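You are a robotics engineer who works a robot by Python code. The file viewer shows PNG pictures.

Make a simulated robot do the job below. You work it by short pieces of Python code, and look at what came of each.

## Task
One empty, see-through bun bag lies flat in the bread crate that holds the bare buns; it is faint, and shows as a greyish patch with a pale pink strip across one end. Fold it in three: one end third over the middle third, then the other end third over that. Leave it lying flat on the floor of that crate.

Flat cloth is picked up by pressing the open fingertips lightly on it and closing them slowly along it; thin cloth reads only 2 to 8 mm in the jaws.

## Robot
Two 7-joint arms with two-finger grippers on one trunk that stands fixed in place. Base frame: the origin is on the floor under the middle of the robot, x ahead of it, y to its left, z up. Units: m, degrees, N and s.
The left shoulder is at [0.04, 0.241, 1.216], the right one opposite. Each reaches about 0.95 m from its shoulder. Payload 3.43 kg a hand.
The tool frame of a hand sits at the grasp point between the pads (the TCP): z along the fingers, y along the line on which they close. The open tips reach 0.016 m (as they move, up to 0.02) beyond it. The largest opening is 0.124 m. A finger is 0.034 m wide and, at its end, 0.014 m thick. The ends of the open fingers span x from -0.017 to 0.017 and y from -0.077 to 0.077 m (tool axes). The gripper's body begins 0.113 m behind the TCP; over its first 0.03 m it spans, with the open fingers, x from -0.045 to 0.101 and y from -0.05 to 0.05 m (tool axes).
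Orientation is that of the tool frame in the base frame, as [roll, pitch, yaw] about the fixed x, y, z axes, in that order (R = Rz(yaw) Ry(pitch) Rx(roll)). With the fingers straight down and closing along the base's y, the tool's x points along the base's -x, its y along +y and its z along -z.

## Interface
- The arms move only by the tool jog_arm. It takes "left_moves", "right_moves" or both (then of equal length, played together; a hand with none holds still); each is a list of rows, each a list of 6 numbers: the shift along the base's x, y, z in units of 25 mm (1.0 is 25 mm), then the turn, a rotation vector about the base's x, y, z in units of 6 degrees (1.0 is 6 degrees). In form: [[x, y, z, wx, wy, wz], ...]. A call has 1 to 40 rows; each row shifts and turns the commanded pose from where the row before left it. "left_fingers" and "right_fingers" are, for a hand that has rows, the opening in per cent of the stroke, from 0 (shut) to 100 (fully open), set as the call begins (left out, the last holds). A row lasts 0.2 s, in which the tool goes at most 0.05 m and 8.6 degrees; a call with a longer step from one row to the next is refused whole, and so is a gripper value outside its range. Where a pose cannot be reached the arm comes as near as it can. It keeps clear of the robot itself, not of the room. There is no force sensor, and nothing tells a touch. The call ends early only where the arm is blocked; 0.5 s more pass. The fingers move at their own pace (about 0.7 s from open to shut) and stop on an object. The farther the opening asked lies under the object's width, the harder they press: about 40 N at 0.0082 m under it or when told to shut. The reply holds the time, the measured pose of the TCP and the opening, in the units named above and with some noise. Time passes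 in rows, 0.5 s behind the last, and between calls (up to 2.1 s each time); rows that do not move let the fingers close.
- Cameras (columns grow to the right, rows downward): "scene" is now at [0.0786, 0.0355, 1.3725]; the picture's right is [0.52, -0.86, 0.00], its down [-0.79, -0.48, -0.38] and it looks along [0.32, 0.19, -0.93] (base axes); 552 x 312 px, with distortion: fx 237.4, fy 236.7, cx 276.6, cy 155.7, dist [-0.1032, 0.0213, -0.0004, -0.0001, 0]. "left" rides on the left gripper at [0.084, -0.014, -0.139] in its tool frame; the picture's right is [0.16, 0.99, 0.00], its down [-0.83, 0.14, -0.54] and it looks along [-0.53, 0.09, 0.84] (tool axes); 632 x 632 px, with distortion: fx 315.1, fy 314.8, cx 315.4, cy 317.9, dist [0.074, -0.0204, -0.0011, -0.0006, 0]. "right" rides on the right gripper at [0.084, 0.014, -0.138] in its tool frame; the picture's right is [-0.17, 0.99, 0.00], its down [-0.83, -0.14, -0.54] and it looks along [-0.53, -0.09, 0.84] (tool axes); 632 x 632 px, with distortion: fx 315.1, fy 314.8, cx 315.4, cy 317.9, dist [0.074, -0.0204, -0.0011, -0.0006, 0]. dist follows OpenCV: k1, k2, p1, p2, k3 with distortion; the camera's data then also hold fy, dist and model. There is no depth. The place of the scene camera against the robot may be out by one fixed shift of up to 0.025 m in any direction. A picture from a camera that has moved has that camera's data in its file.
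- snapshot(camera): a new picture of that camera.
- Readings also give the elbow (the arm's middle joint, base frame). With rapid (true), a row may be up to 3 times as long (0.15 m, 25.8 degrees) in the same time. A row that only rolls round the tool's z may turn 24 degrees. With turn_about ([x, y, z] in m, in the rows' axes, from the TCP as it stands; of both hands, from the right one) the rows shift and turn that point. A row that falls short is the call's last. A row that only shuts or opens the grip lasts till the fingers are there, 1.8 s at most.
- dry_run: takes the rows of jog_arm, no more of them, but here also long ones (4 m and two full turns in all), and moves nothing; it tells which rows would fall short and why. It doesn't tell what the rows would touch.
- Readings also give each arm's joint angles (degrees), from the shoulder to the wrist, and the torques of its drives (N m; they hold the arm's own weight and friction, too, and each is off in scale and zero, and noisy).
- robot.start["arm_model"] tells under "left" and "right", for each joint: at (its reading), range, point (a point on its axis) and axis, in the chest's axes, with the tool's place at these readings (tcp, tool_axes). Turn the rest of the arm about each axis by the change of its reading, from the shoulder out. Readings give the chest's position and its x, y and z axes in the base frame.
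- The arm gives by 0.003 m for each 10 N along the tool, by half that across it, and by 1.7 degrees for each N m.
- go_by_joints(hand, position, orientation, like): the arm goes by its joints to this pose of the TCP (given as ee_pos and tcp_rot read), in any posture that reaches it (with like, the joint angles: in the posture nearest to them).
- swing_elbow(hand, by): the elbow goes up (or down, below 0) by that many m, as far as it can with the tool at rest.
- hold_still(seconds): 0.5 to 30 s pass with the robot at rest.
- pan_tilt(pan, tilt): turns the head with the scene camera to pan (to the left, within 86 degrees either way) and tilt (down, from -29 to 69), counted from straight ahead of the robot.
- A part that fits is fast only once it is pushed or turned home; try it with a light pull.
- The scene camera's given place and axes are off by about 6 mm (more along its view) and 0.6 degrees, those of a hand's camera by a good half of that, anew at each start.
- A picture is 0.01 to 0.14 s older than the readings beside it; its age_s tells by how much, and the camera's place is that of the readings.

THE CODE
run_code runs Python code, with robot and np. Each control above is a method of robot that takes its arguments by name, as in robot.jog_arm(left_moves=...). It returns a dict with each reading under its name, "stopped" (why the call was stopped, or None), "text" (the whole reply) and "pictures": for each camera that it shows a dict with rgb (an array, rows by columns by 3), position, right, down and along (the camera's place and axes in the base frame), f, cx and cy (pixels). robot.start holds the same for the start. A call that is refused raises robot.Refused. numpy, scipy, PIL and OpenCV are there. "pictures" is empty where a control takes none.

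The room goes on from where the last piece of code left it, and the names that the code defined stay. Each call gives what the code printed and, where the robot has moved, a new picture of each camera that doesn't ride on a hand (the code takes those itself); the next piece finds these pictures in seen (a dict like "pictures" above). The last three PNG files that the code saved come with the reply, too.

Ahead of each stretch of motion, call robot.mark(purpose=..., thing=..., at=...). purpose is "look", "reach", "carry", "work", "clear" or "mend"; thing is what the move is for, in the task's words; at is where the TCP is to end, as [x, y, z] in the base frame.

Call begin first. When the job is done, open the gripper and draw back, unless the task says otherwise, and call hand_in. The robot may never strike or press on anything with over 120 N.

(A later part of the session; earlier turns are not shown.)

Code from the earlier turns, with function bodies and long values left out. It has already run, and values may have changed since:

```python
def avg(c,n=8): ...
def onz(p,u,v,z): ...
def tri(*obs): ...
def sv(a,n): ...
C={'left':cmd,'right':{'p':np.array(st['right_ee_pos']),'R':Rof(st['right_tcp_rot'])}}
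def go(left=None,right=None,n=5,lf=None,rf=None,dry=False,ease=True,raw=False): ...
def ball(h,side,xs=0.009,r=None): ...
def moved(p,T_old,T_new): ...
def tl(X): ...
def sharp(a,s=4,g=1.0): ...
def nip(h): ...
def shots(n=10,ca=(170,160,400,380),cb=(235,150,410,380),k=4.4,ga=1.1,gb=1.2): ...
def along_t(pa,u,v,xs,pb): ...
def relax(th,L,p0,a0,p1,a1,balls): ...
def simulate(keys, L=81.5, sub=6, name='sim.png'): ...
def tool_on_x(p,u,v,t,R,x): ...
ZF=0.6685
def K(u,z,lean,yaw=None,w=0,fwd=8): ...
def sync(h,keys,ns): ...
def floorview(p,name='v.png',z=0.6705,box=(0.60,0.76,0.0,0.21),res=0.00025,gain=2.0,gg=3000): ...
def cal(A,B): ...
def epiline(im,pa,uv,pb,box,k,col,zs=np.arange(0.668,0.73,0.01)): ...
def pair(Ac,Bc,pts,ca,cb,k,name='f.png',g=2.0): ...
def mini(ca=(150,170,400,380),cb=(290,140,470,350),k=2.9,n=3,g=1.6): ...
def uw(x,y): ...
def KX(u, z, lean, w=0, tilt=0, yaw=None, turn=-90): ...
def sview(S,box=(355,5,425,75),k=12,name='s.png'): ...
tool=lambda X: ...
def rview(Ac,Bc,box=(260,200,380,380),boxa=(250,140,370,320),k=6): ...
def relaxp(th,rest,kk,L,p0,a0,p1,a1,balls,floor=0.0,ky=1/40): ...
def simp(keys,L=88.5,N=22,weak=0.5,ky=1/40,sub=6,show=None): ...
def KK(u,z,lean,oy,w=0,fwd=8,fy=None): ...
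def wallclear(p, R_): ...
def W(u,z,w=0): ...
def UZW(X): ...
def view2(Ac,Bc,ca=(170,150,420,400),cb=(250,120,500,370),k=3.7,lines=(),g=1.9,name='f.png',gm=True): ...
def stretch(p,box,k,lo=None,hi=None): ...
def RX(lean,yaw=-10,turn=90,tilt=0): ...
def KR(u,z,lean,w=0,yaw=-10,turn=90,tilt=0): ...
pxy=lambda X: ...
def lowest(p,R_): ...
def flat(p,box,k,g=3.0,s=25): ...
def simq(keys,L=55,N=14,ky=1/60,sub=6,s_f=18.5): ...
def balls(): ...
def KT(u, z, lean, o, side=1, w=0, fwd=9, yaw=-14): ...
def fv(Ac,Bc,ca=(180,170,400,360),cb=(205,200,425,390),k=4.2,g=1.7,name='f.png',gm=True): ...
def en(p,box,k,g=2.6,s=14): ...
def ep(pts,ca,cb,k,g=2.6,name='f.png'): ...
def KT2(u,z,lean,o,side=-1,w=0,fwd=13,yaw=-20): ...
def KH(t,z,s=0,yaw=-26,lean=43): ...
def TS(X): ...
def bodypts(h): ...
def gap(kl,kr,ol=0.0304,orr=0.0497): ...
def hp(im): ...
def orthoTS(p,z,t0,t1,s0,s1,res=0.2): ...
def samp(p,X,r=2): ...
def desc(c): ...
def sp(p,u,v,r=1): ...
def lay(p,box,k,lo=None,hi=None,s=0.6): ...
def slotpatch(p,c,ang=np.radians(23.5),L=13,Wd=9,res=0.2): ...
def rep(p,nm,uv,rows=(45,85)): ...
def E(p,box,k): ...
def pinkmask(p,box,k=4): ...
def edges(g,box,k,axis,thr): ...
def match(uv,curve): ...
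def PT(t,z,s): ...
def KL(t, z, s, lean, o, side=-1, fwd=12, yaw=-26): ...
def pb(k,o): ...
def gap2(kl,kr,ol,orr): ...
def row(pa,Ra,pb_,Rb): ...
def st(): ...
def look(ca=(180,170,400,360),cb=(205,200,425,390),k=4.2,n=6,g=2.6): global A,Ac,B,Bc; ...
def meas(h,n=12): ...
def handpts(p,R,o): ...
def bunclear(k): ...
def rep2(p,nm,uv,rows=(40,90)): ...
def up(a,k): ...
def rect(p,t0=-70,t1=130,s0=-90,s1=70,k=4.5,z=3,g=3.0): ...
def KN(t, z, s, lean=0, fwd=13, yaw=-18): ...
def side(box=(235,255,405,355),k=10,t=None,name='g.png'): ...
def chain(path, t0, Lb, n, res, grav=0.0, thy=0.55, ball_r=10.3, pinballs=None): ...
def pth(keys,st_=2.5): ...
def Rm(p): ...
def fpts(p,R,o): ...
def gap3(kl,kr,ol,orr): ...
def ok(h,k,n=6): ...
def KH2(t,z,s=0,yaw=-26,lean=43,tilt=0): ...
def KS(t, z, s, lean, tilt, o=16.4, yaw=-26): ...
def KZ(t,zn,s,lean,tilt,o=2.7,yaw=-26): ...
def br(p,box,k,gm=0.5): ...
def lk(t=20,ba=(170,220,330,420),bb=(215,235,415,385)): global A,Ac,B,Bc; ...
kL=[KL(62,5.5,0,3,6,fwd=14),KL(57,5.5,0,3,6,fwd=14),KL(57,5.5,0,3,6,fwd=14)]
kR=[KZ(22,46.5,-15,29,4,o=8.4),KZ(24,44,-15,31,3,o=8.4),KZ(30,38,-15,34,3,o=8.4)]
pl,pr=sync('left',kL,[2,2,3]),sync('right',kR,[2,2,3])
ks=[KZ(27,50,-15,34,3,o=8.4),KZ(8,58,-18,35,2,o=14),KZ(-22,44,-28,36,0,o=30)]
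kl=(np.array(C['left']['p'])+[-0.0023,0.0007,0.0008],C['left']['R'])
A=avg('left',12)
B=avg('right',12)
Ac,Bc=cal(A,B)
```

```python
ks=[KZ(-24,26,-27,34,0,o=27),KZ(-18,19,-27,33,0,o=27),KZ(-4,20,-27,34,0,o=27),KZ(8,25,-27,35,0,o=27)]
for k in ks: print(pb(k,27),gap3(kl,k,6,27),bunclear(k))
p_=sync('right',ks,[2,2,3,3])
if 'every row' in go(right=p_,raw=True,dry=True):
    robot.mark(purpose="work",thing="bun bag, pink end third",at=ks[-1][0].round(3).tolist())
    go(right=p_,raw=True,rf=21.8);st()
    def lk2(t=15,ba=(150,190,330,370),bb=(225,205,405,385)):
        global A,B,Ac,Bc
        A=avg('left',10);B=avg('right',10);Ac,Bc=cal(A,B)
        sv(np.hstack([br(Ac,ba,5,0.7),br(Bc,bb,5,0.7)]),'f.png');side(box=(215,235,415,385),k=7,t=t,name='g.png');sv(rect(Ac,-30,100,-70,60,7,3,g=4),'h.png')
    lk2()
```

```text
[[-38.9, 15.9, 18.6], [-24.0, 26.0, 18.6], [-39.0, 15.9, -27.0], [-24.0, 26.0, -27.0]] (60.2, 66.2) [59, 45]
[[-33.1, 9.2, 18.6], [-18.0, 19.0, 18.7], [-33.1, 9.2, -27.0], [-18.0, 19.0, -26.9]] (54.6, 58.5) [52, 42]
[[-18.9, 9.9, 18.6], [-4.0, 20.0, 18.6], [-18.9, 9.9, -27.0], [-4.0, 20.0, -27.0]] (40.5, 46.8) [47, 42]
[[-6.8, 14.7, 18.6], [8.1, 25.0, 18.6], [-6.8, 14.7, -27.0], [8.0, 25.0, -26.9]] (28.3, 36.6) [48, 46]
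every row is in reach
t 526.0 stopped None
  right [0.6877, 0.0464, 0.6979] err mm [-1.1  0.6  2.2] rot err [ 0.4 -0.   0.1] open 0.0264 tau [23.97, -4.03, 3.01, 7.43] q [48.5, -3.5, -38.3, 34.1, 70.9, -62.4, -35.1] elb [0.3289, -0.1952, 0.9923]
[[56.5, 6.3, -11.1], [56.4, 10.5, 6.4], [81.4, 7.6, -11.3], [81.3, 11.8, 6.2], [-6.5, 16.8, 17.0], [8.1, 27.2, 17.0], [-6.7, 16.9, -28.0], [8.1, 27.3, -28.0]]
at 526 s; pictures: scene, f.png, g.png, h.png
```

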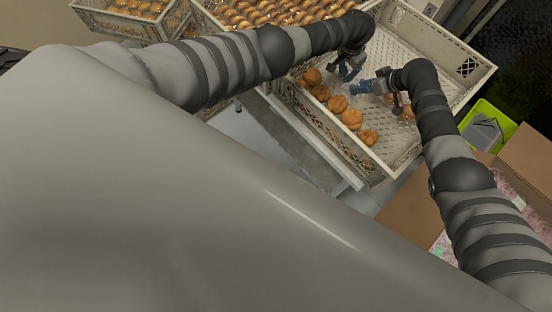

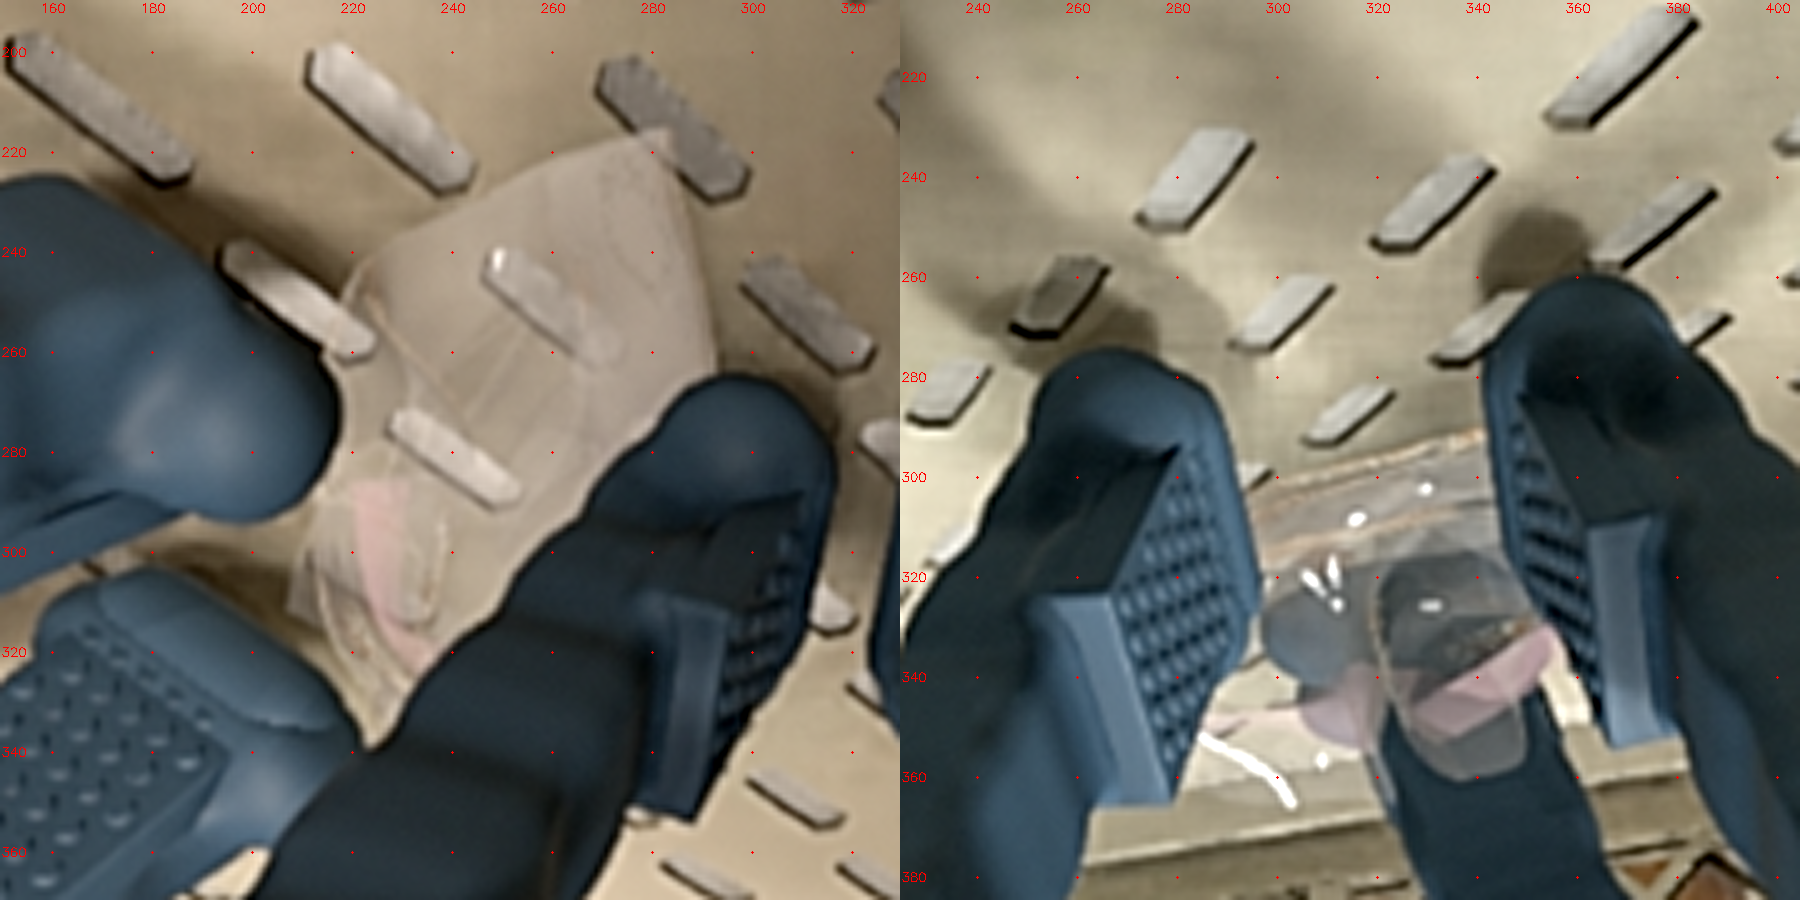

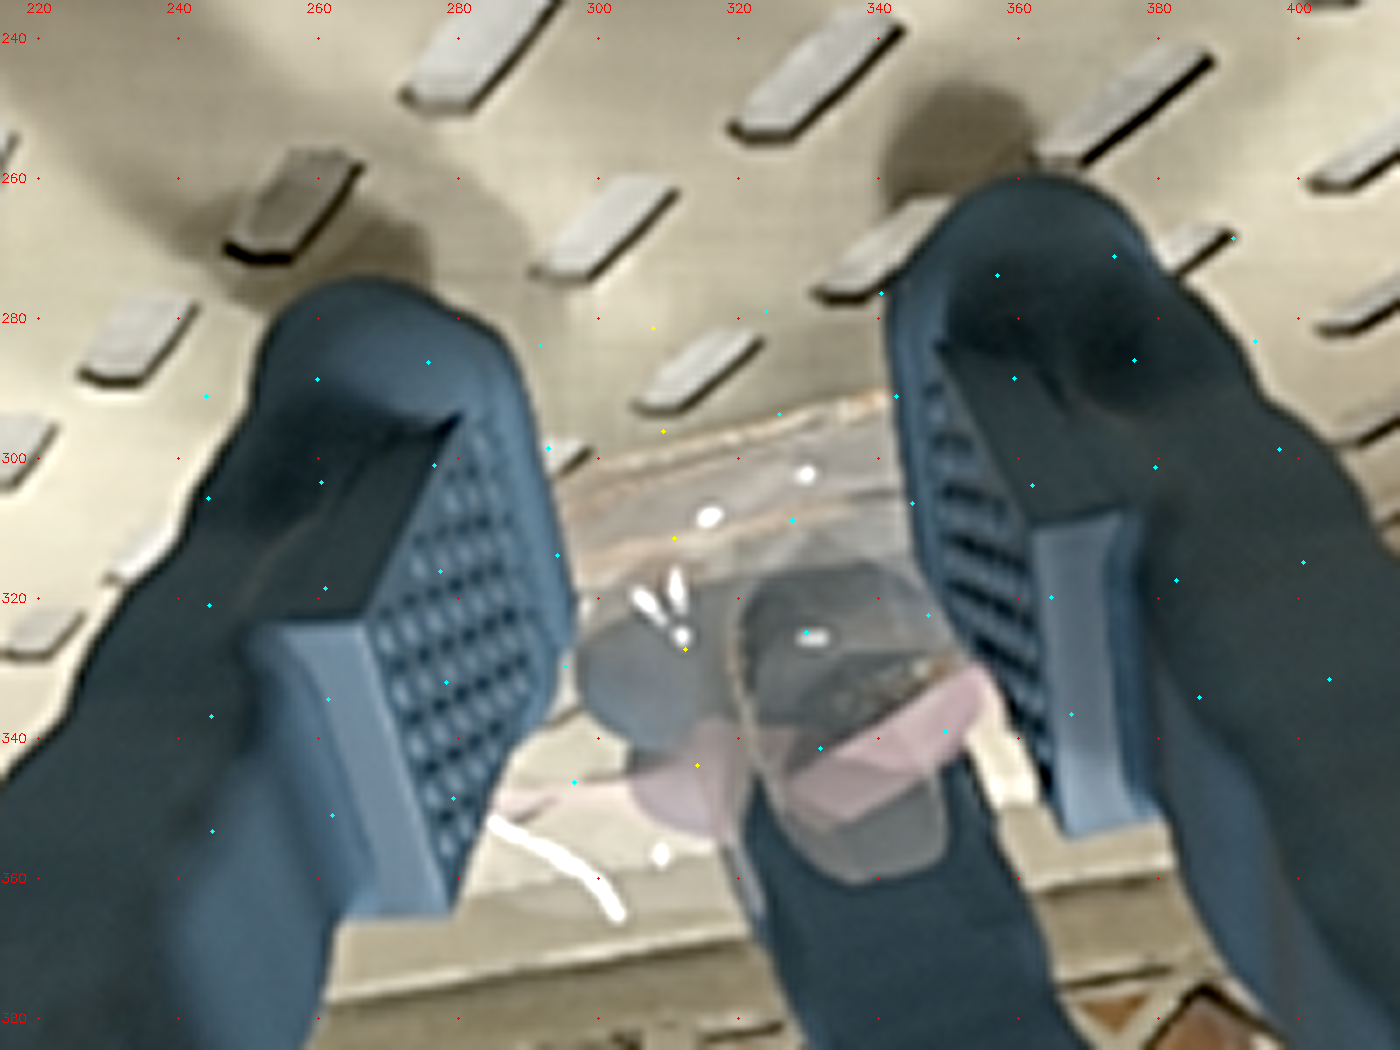

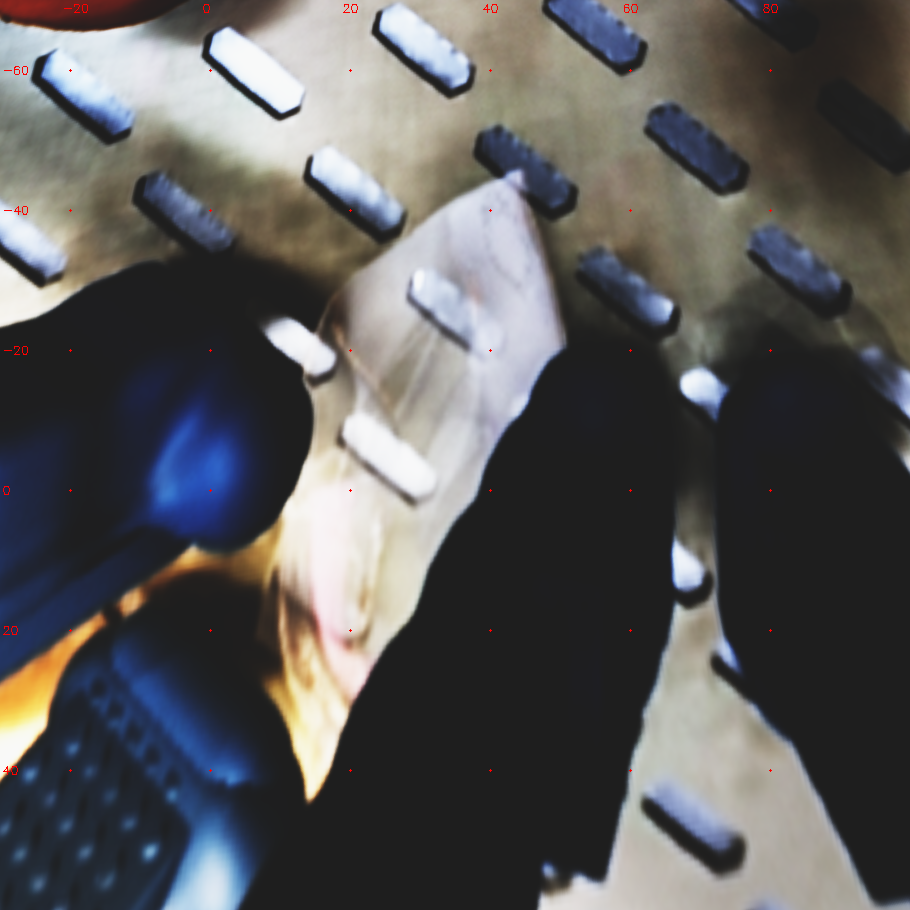

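```python
st(); lk2(25)
sv(np.hstack([A['rgb'],B['rgb']]),'h.png')
```

```text
[[56.5, 6.3, -11.1], [56.4, 10.5, 6.4], [81.4, 7.6, -11.3], [81.3, 11.8, 6.2], [-6.5, 16.8, 17.0], [8.1, 27.2, 17.0], [-6.7, 16.9, -28.0], [8.1, 27.3, -28.0]]
at 526 s; pictures: f.png, g.png, h.png
```

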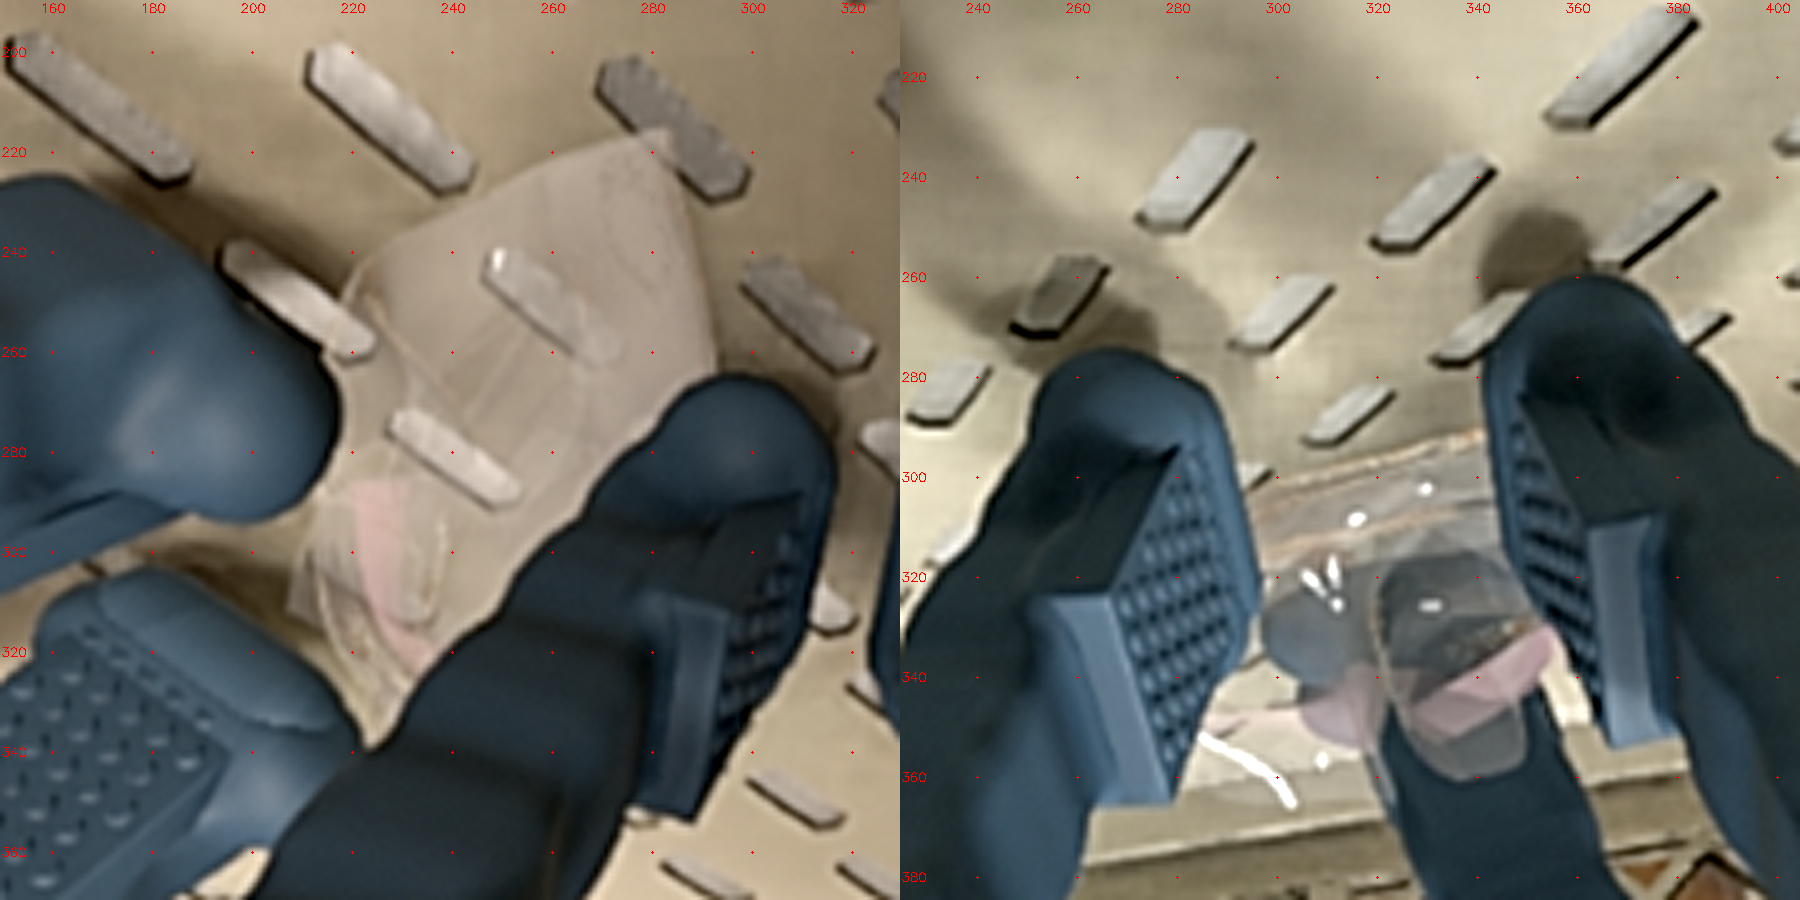

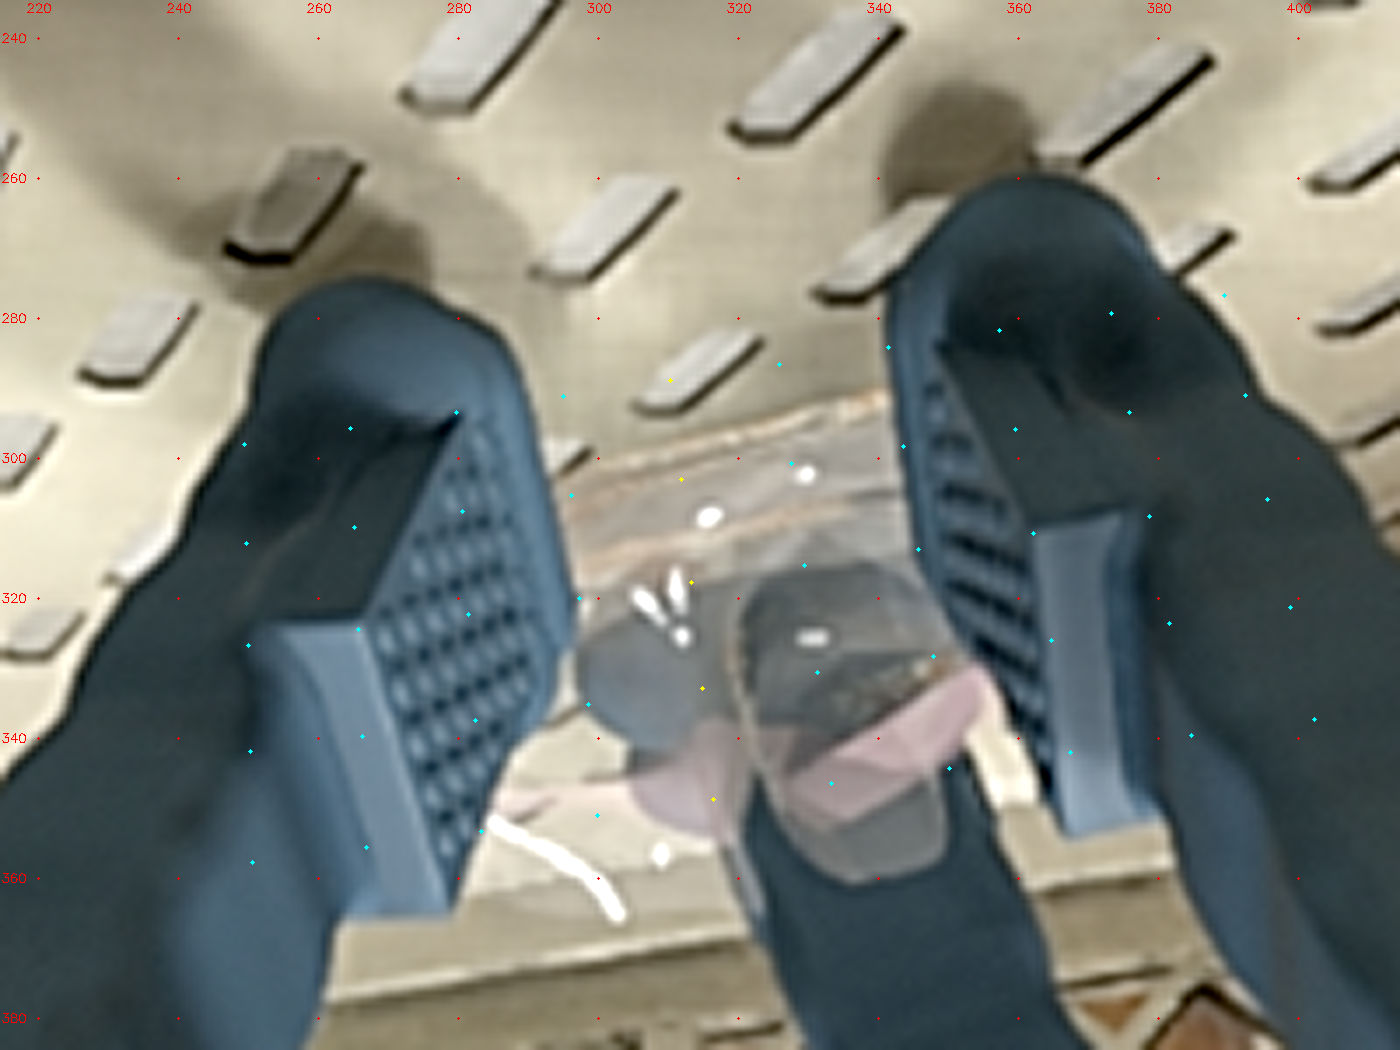

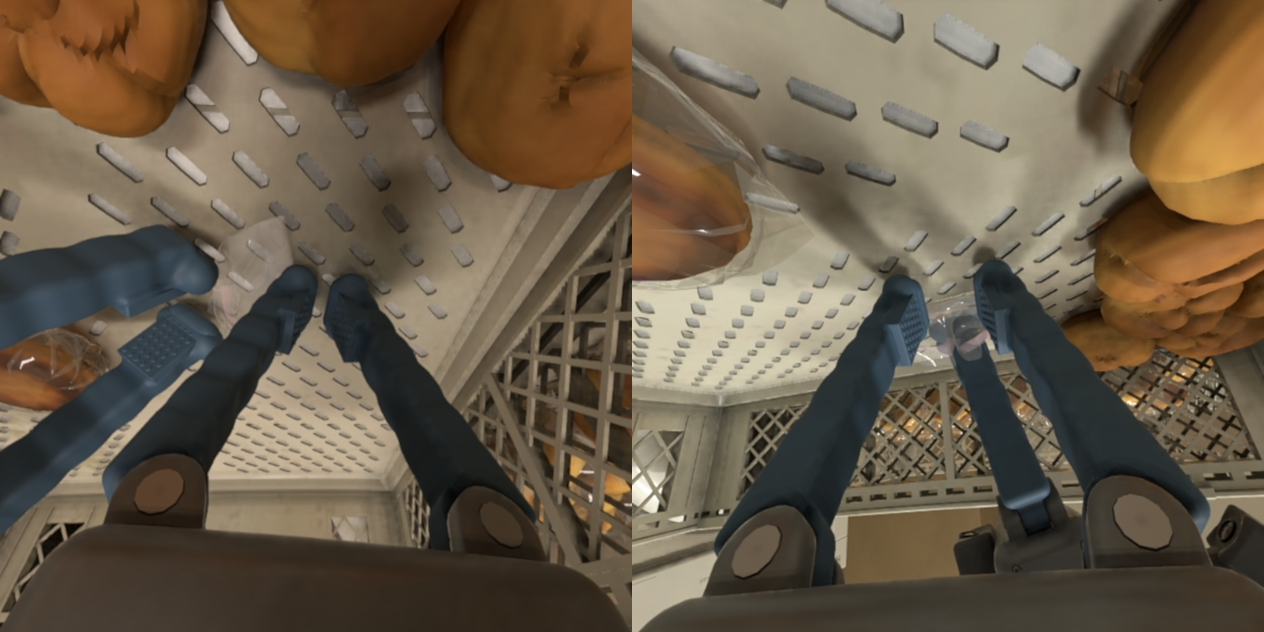

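```python
sv(br(Ac,(195,205,305,345),9,0.8),'f.png');sv(br(Bc,(275,280,375,380),11,0.7),'g.png');sv(en(Ac,(195,205,305,345),9,3),'h.png')
```

```text
at 526 s; pictures: f.png, g.png, h.png
```

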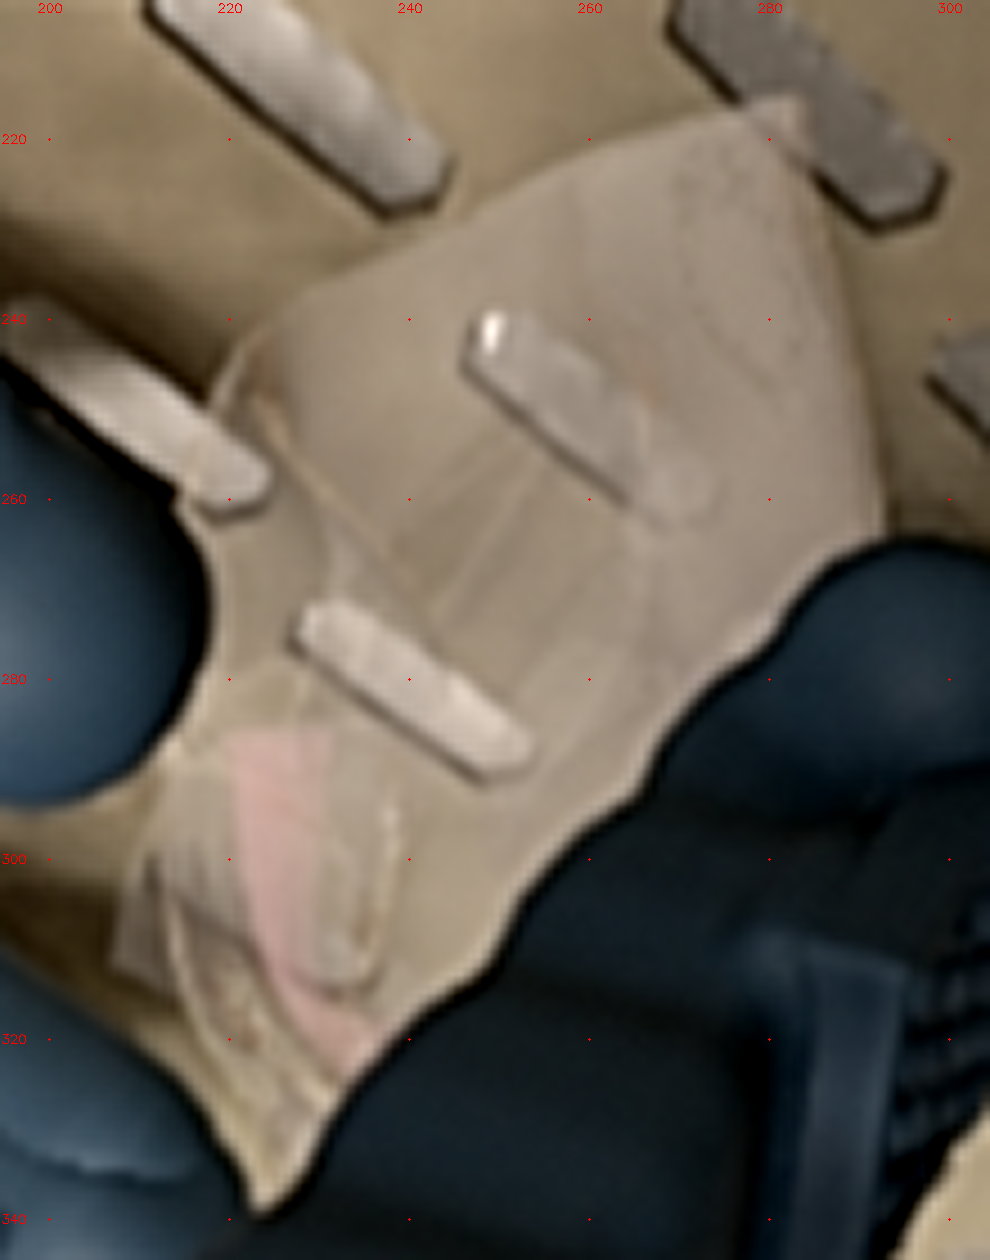

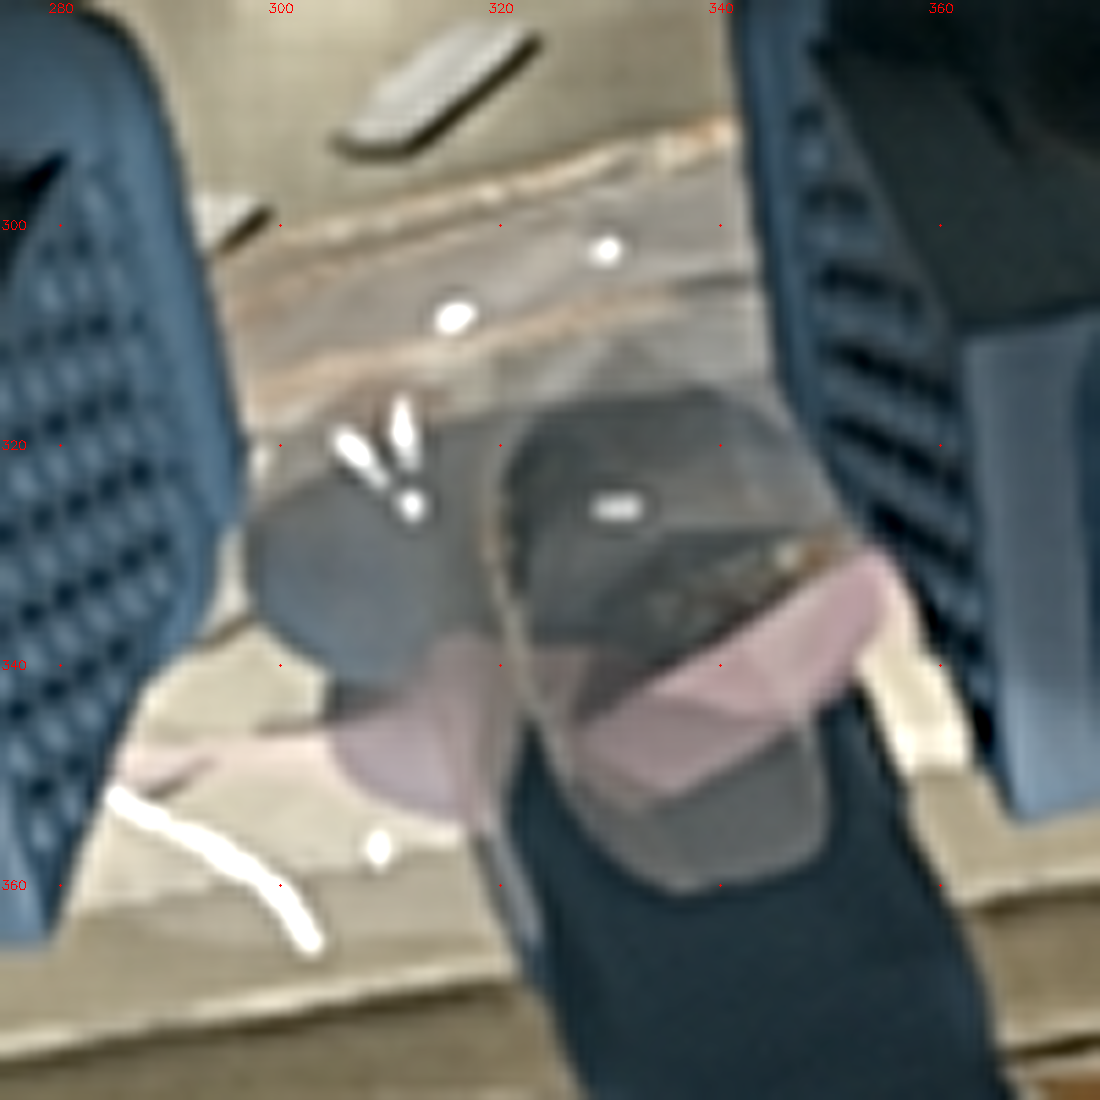

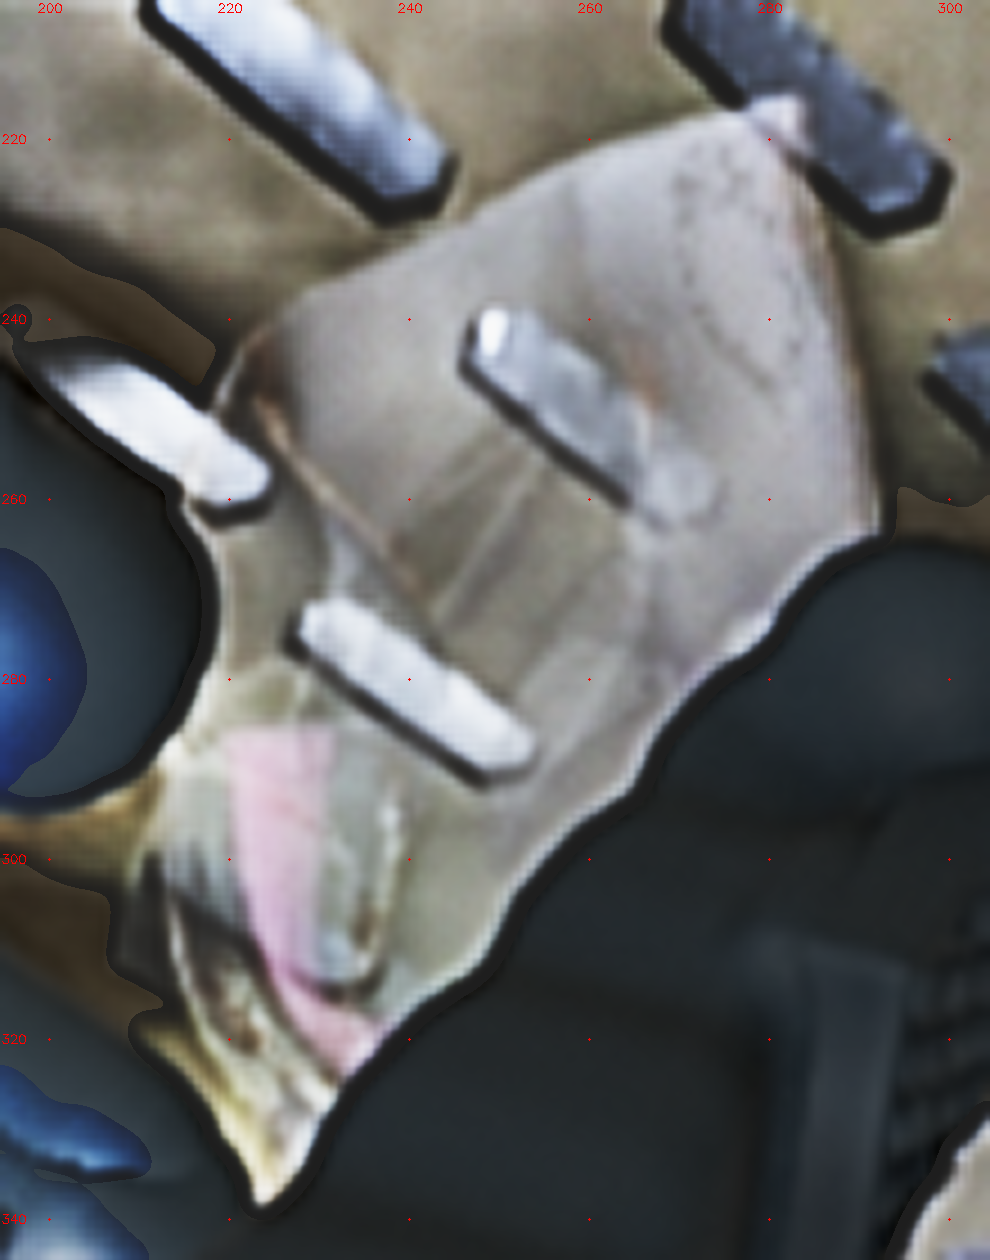

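```python
ep([(220,286),(231,286),(207,312),(235,313),(213,259),(222,243),(231,326)],(195,205,305,345),(275,280,375,380),8,2.0,'f.png')
for a,b in [((220,286),(355,330)),((231,286),(355,330)),((220,286),(352,340)),((207,312),(349,356)),((235,313),(349,356)),((207,312),(322,365)),((231,326),(303,365))]:
    X,e=tri((Ac,*a),(Bc,*b));print(a,b,TS(X),e)
for uv in [(283,215),(292,263),(222,243),(213,259),(242,272)]:
    print(uv,[TS(onz(Ac,*uv,ZF+z/1000)).tolist() for z in (0,5,10,20)])
for uv in [(298,302),(320,297),(341,291),(298,315),(320,311),(341,305)]:
    print('R',uv,[TS(onz(Bc,*uv,ZF+z/1000)).tolist() for z in (0,5,10,20)])
```

```text
(220, 286) (355, 330) [ 21.9  32.  -24.7] [array([0.4, 2.5]), array([ 1.1, -1.4])]
(231, 286) (355, 330) [ 26.2  30.7 -24.6] [array([0.3, 1.8]), array([ 0.8, -1. ])]
(220, 286) (352, 340) [ 23.   35.6 -24.2] [array([1.3, 9.3]), array([ 4.3, -5. ])]
(207, 312) (349, 356) [ 19.6  46.1 -20.4] [array([0.7, 7.5]), array([ 3.1, -4.3])]
(235, 313) (349, 356) [ 29.9  43.8 -20. ] [array([0.5, 5.8]), array([ 2.3, -3.2])]
(207, 312) (322, 365) [18.2 44.8 -9.4] [array([ 0.2, 22.5]), array([ 10.1, -13.7])]
(231, 326) (303, 365) [26.6 40.8  2.8] [array([-0.5, 20.8]), array([  9.3, -13.5])]
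(283, 215) [[44.3, 0.0, -44.3], [44.4, 5.0, -47.1], [44.5, 10.0, -49.8], [44.8, 20.0, -55.3]]
(292, 263) [[50.9, 0.0, -18.6], [50.8, 5.0, -22.3], [50.6, 10.0, -26.1], [50.3, 20.0, -33.5]]
(222, 243) [[16.5, 0.0, -24.9], [17.7, 5.0, -28.4], [18.9, 10.0, -31.9], [21.2, 20.0, -38.9]]
(213, 259) [[11.5, 0.0, -14.6], [12.9, 5.0, -18.5], [14.3, 10.0, -22.4], [16.9, 20.0, -30.2]]
(242, 272) [[25.7, 0.0, -8.6], [26.4, 5.0, -12.8], [27.3, 10.0, -16.8], [28.9, 20.0, -25.1]]
R (298, 302) [[41.2, 0.0, 11.2], [31.0, 5.0, 9.6], [20.6, 10.0, 8.0], [-0.0, 20.0, 4.8]]
R (320, 297) [[38.6, 0.0, -4.5], [28.4, 5.0, -5.2], [18.2, 10.0, -6.0], [-2.0, 20.0, -7.5]]
R (341, 291) [[34.4, 0.0, -19.1], [24.5, 5.0, -19.1], [14.6, 10.0, -19.0], [-5.4, 20.0, -19.1]]
R (298, 315) [[63.5, 0.0, 15.4], [52.0, 5.0, 13.7], [40.5, 10.0, 11.8], [17.6, 20.0, 8.1]]
R (320, 311) [[61.9, 0.0, -1.5], [50.6, 5.0, -2.5], [39.1, 10.0, -3.4], [16.4, 20.0, -5.2]]
R (341, 305) [[56.7, 0.0, -17.7], [45.6, 5.0, -17.8], [34.4, 10.0, -17.9], [12.2, 20.0, -17.9]]
at 526 s; pictures: f.png
```

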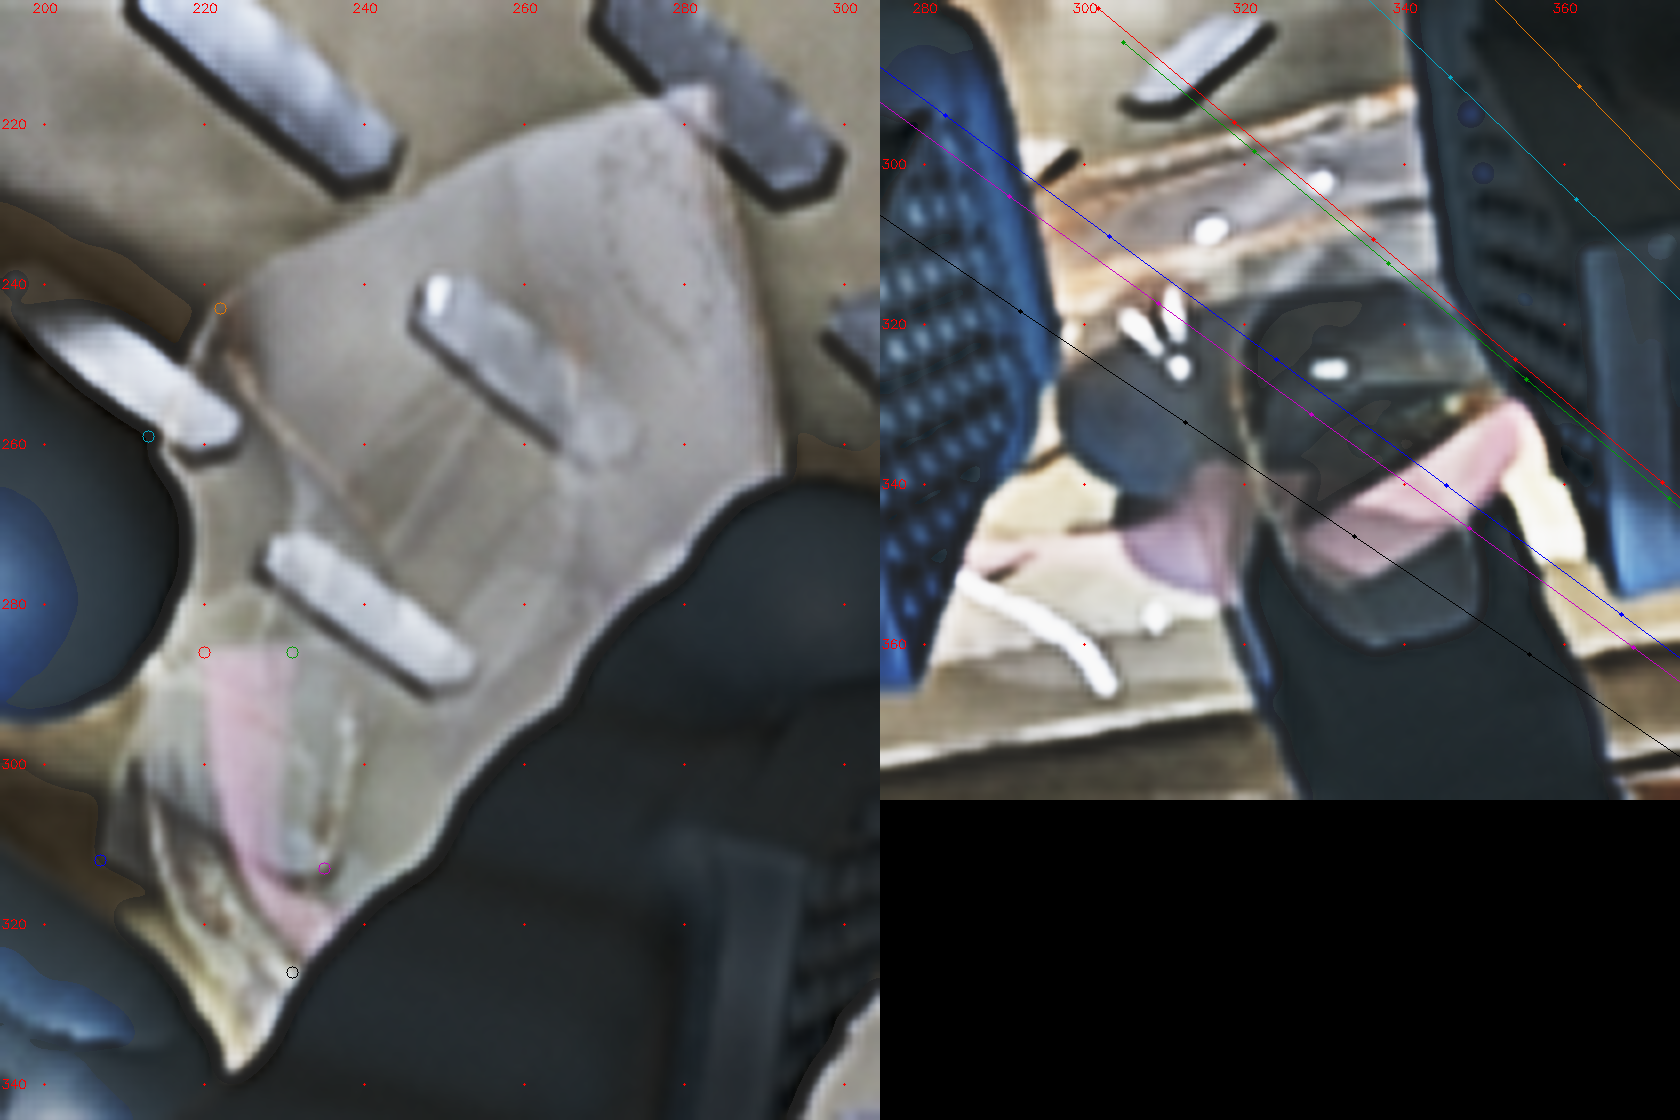

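```python
for t,z,lean in [(-28,30,30),(-25,60,22),(-8,58,22),(0,50,22),(8,38,22),(12,25,22),(12,17,22),(12,14,15),(18,14,15),(18,30,15)]:
    k=KZ(t,z,-22,lean,3,o=8);print(t,z,lean,ok('right',k),bunclear(k))
for t,s in [(57,3),(45,3),(30,0),(28,3),(25,-5)]:
    k=KL(t,5.5,s,3,6,fwd=14);print(t,s,ok('left',k))
```

```text
-28 30 30 True [75, 64]
-25 60 22 True [113, 106]
-8 58 22 True [109, 105]
0 50 22 True [100, 100]
8 38 22 True [89, 92]
12 25 22 True [76, 83]
12 17 22 True [68, 77]
12 14 15 True [78, 92]
18 14 15 False [79, 94]
18 30 15 True [94, 106]
57 3 True
45 3 True
30 0 True
28 3 True
25 -5 True
at 526 s; pictures: scene
```

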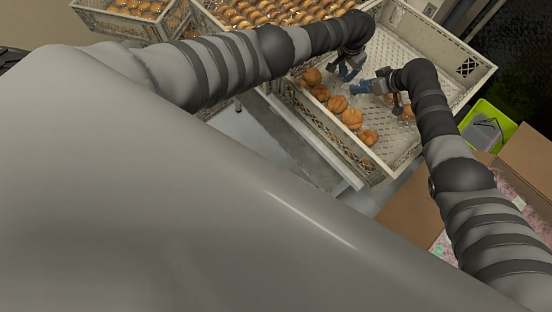

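```python
k1=KZ(-18,29,-27,32,1,o=27);k2=KZ(-40,50,-27,24,3,o=27)
robot.mark(purpose='mend',thing='bun bag: let the rolled-up packet settle',at=k2[0].tolist())
r=go(right=sync('right',[k1,k2],[4,4]),raw=True)
st();lk2(5)
```

```text
t 528.1 stopped None
  right [0.6666, 0.0031, 0.726] err mm [-0.8  0.1  1.8] rot err [ 0.1 -0.3 -0.1] open 0.0264 tau [22.9, -3.08, 4.41, 7.29] q [46.4, 3.9, -44.8, 54.3, 66.0, -79.5, -10.8] elb [0.3188, -0.2447, 0.9766]
[[56.5, 6.3, -11.0], [56.5, 10.5, 6.5], [81.4, 7.6, -11.2], [81.3, 11.8, 6.3], [-57.7, 46.8, 17.5], [-41.3, 54.1, 17.5], [-56.6, 44.5, -27.4], [-40.2, 51.8, -27.4]]
at 528 s; pictures: scene, f.png, g.png, h.png
```

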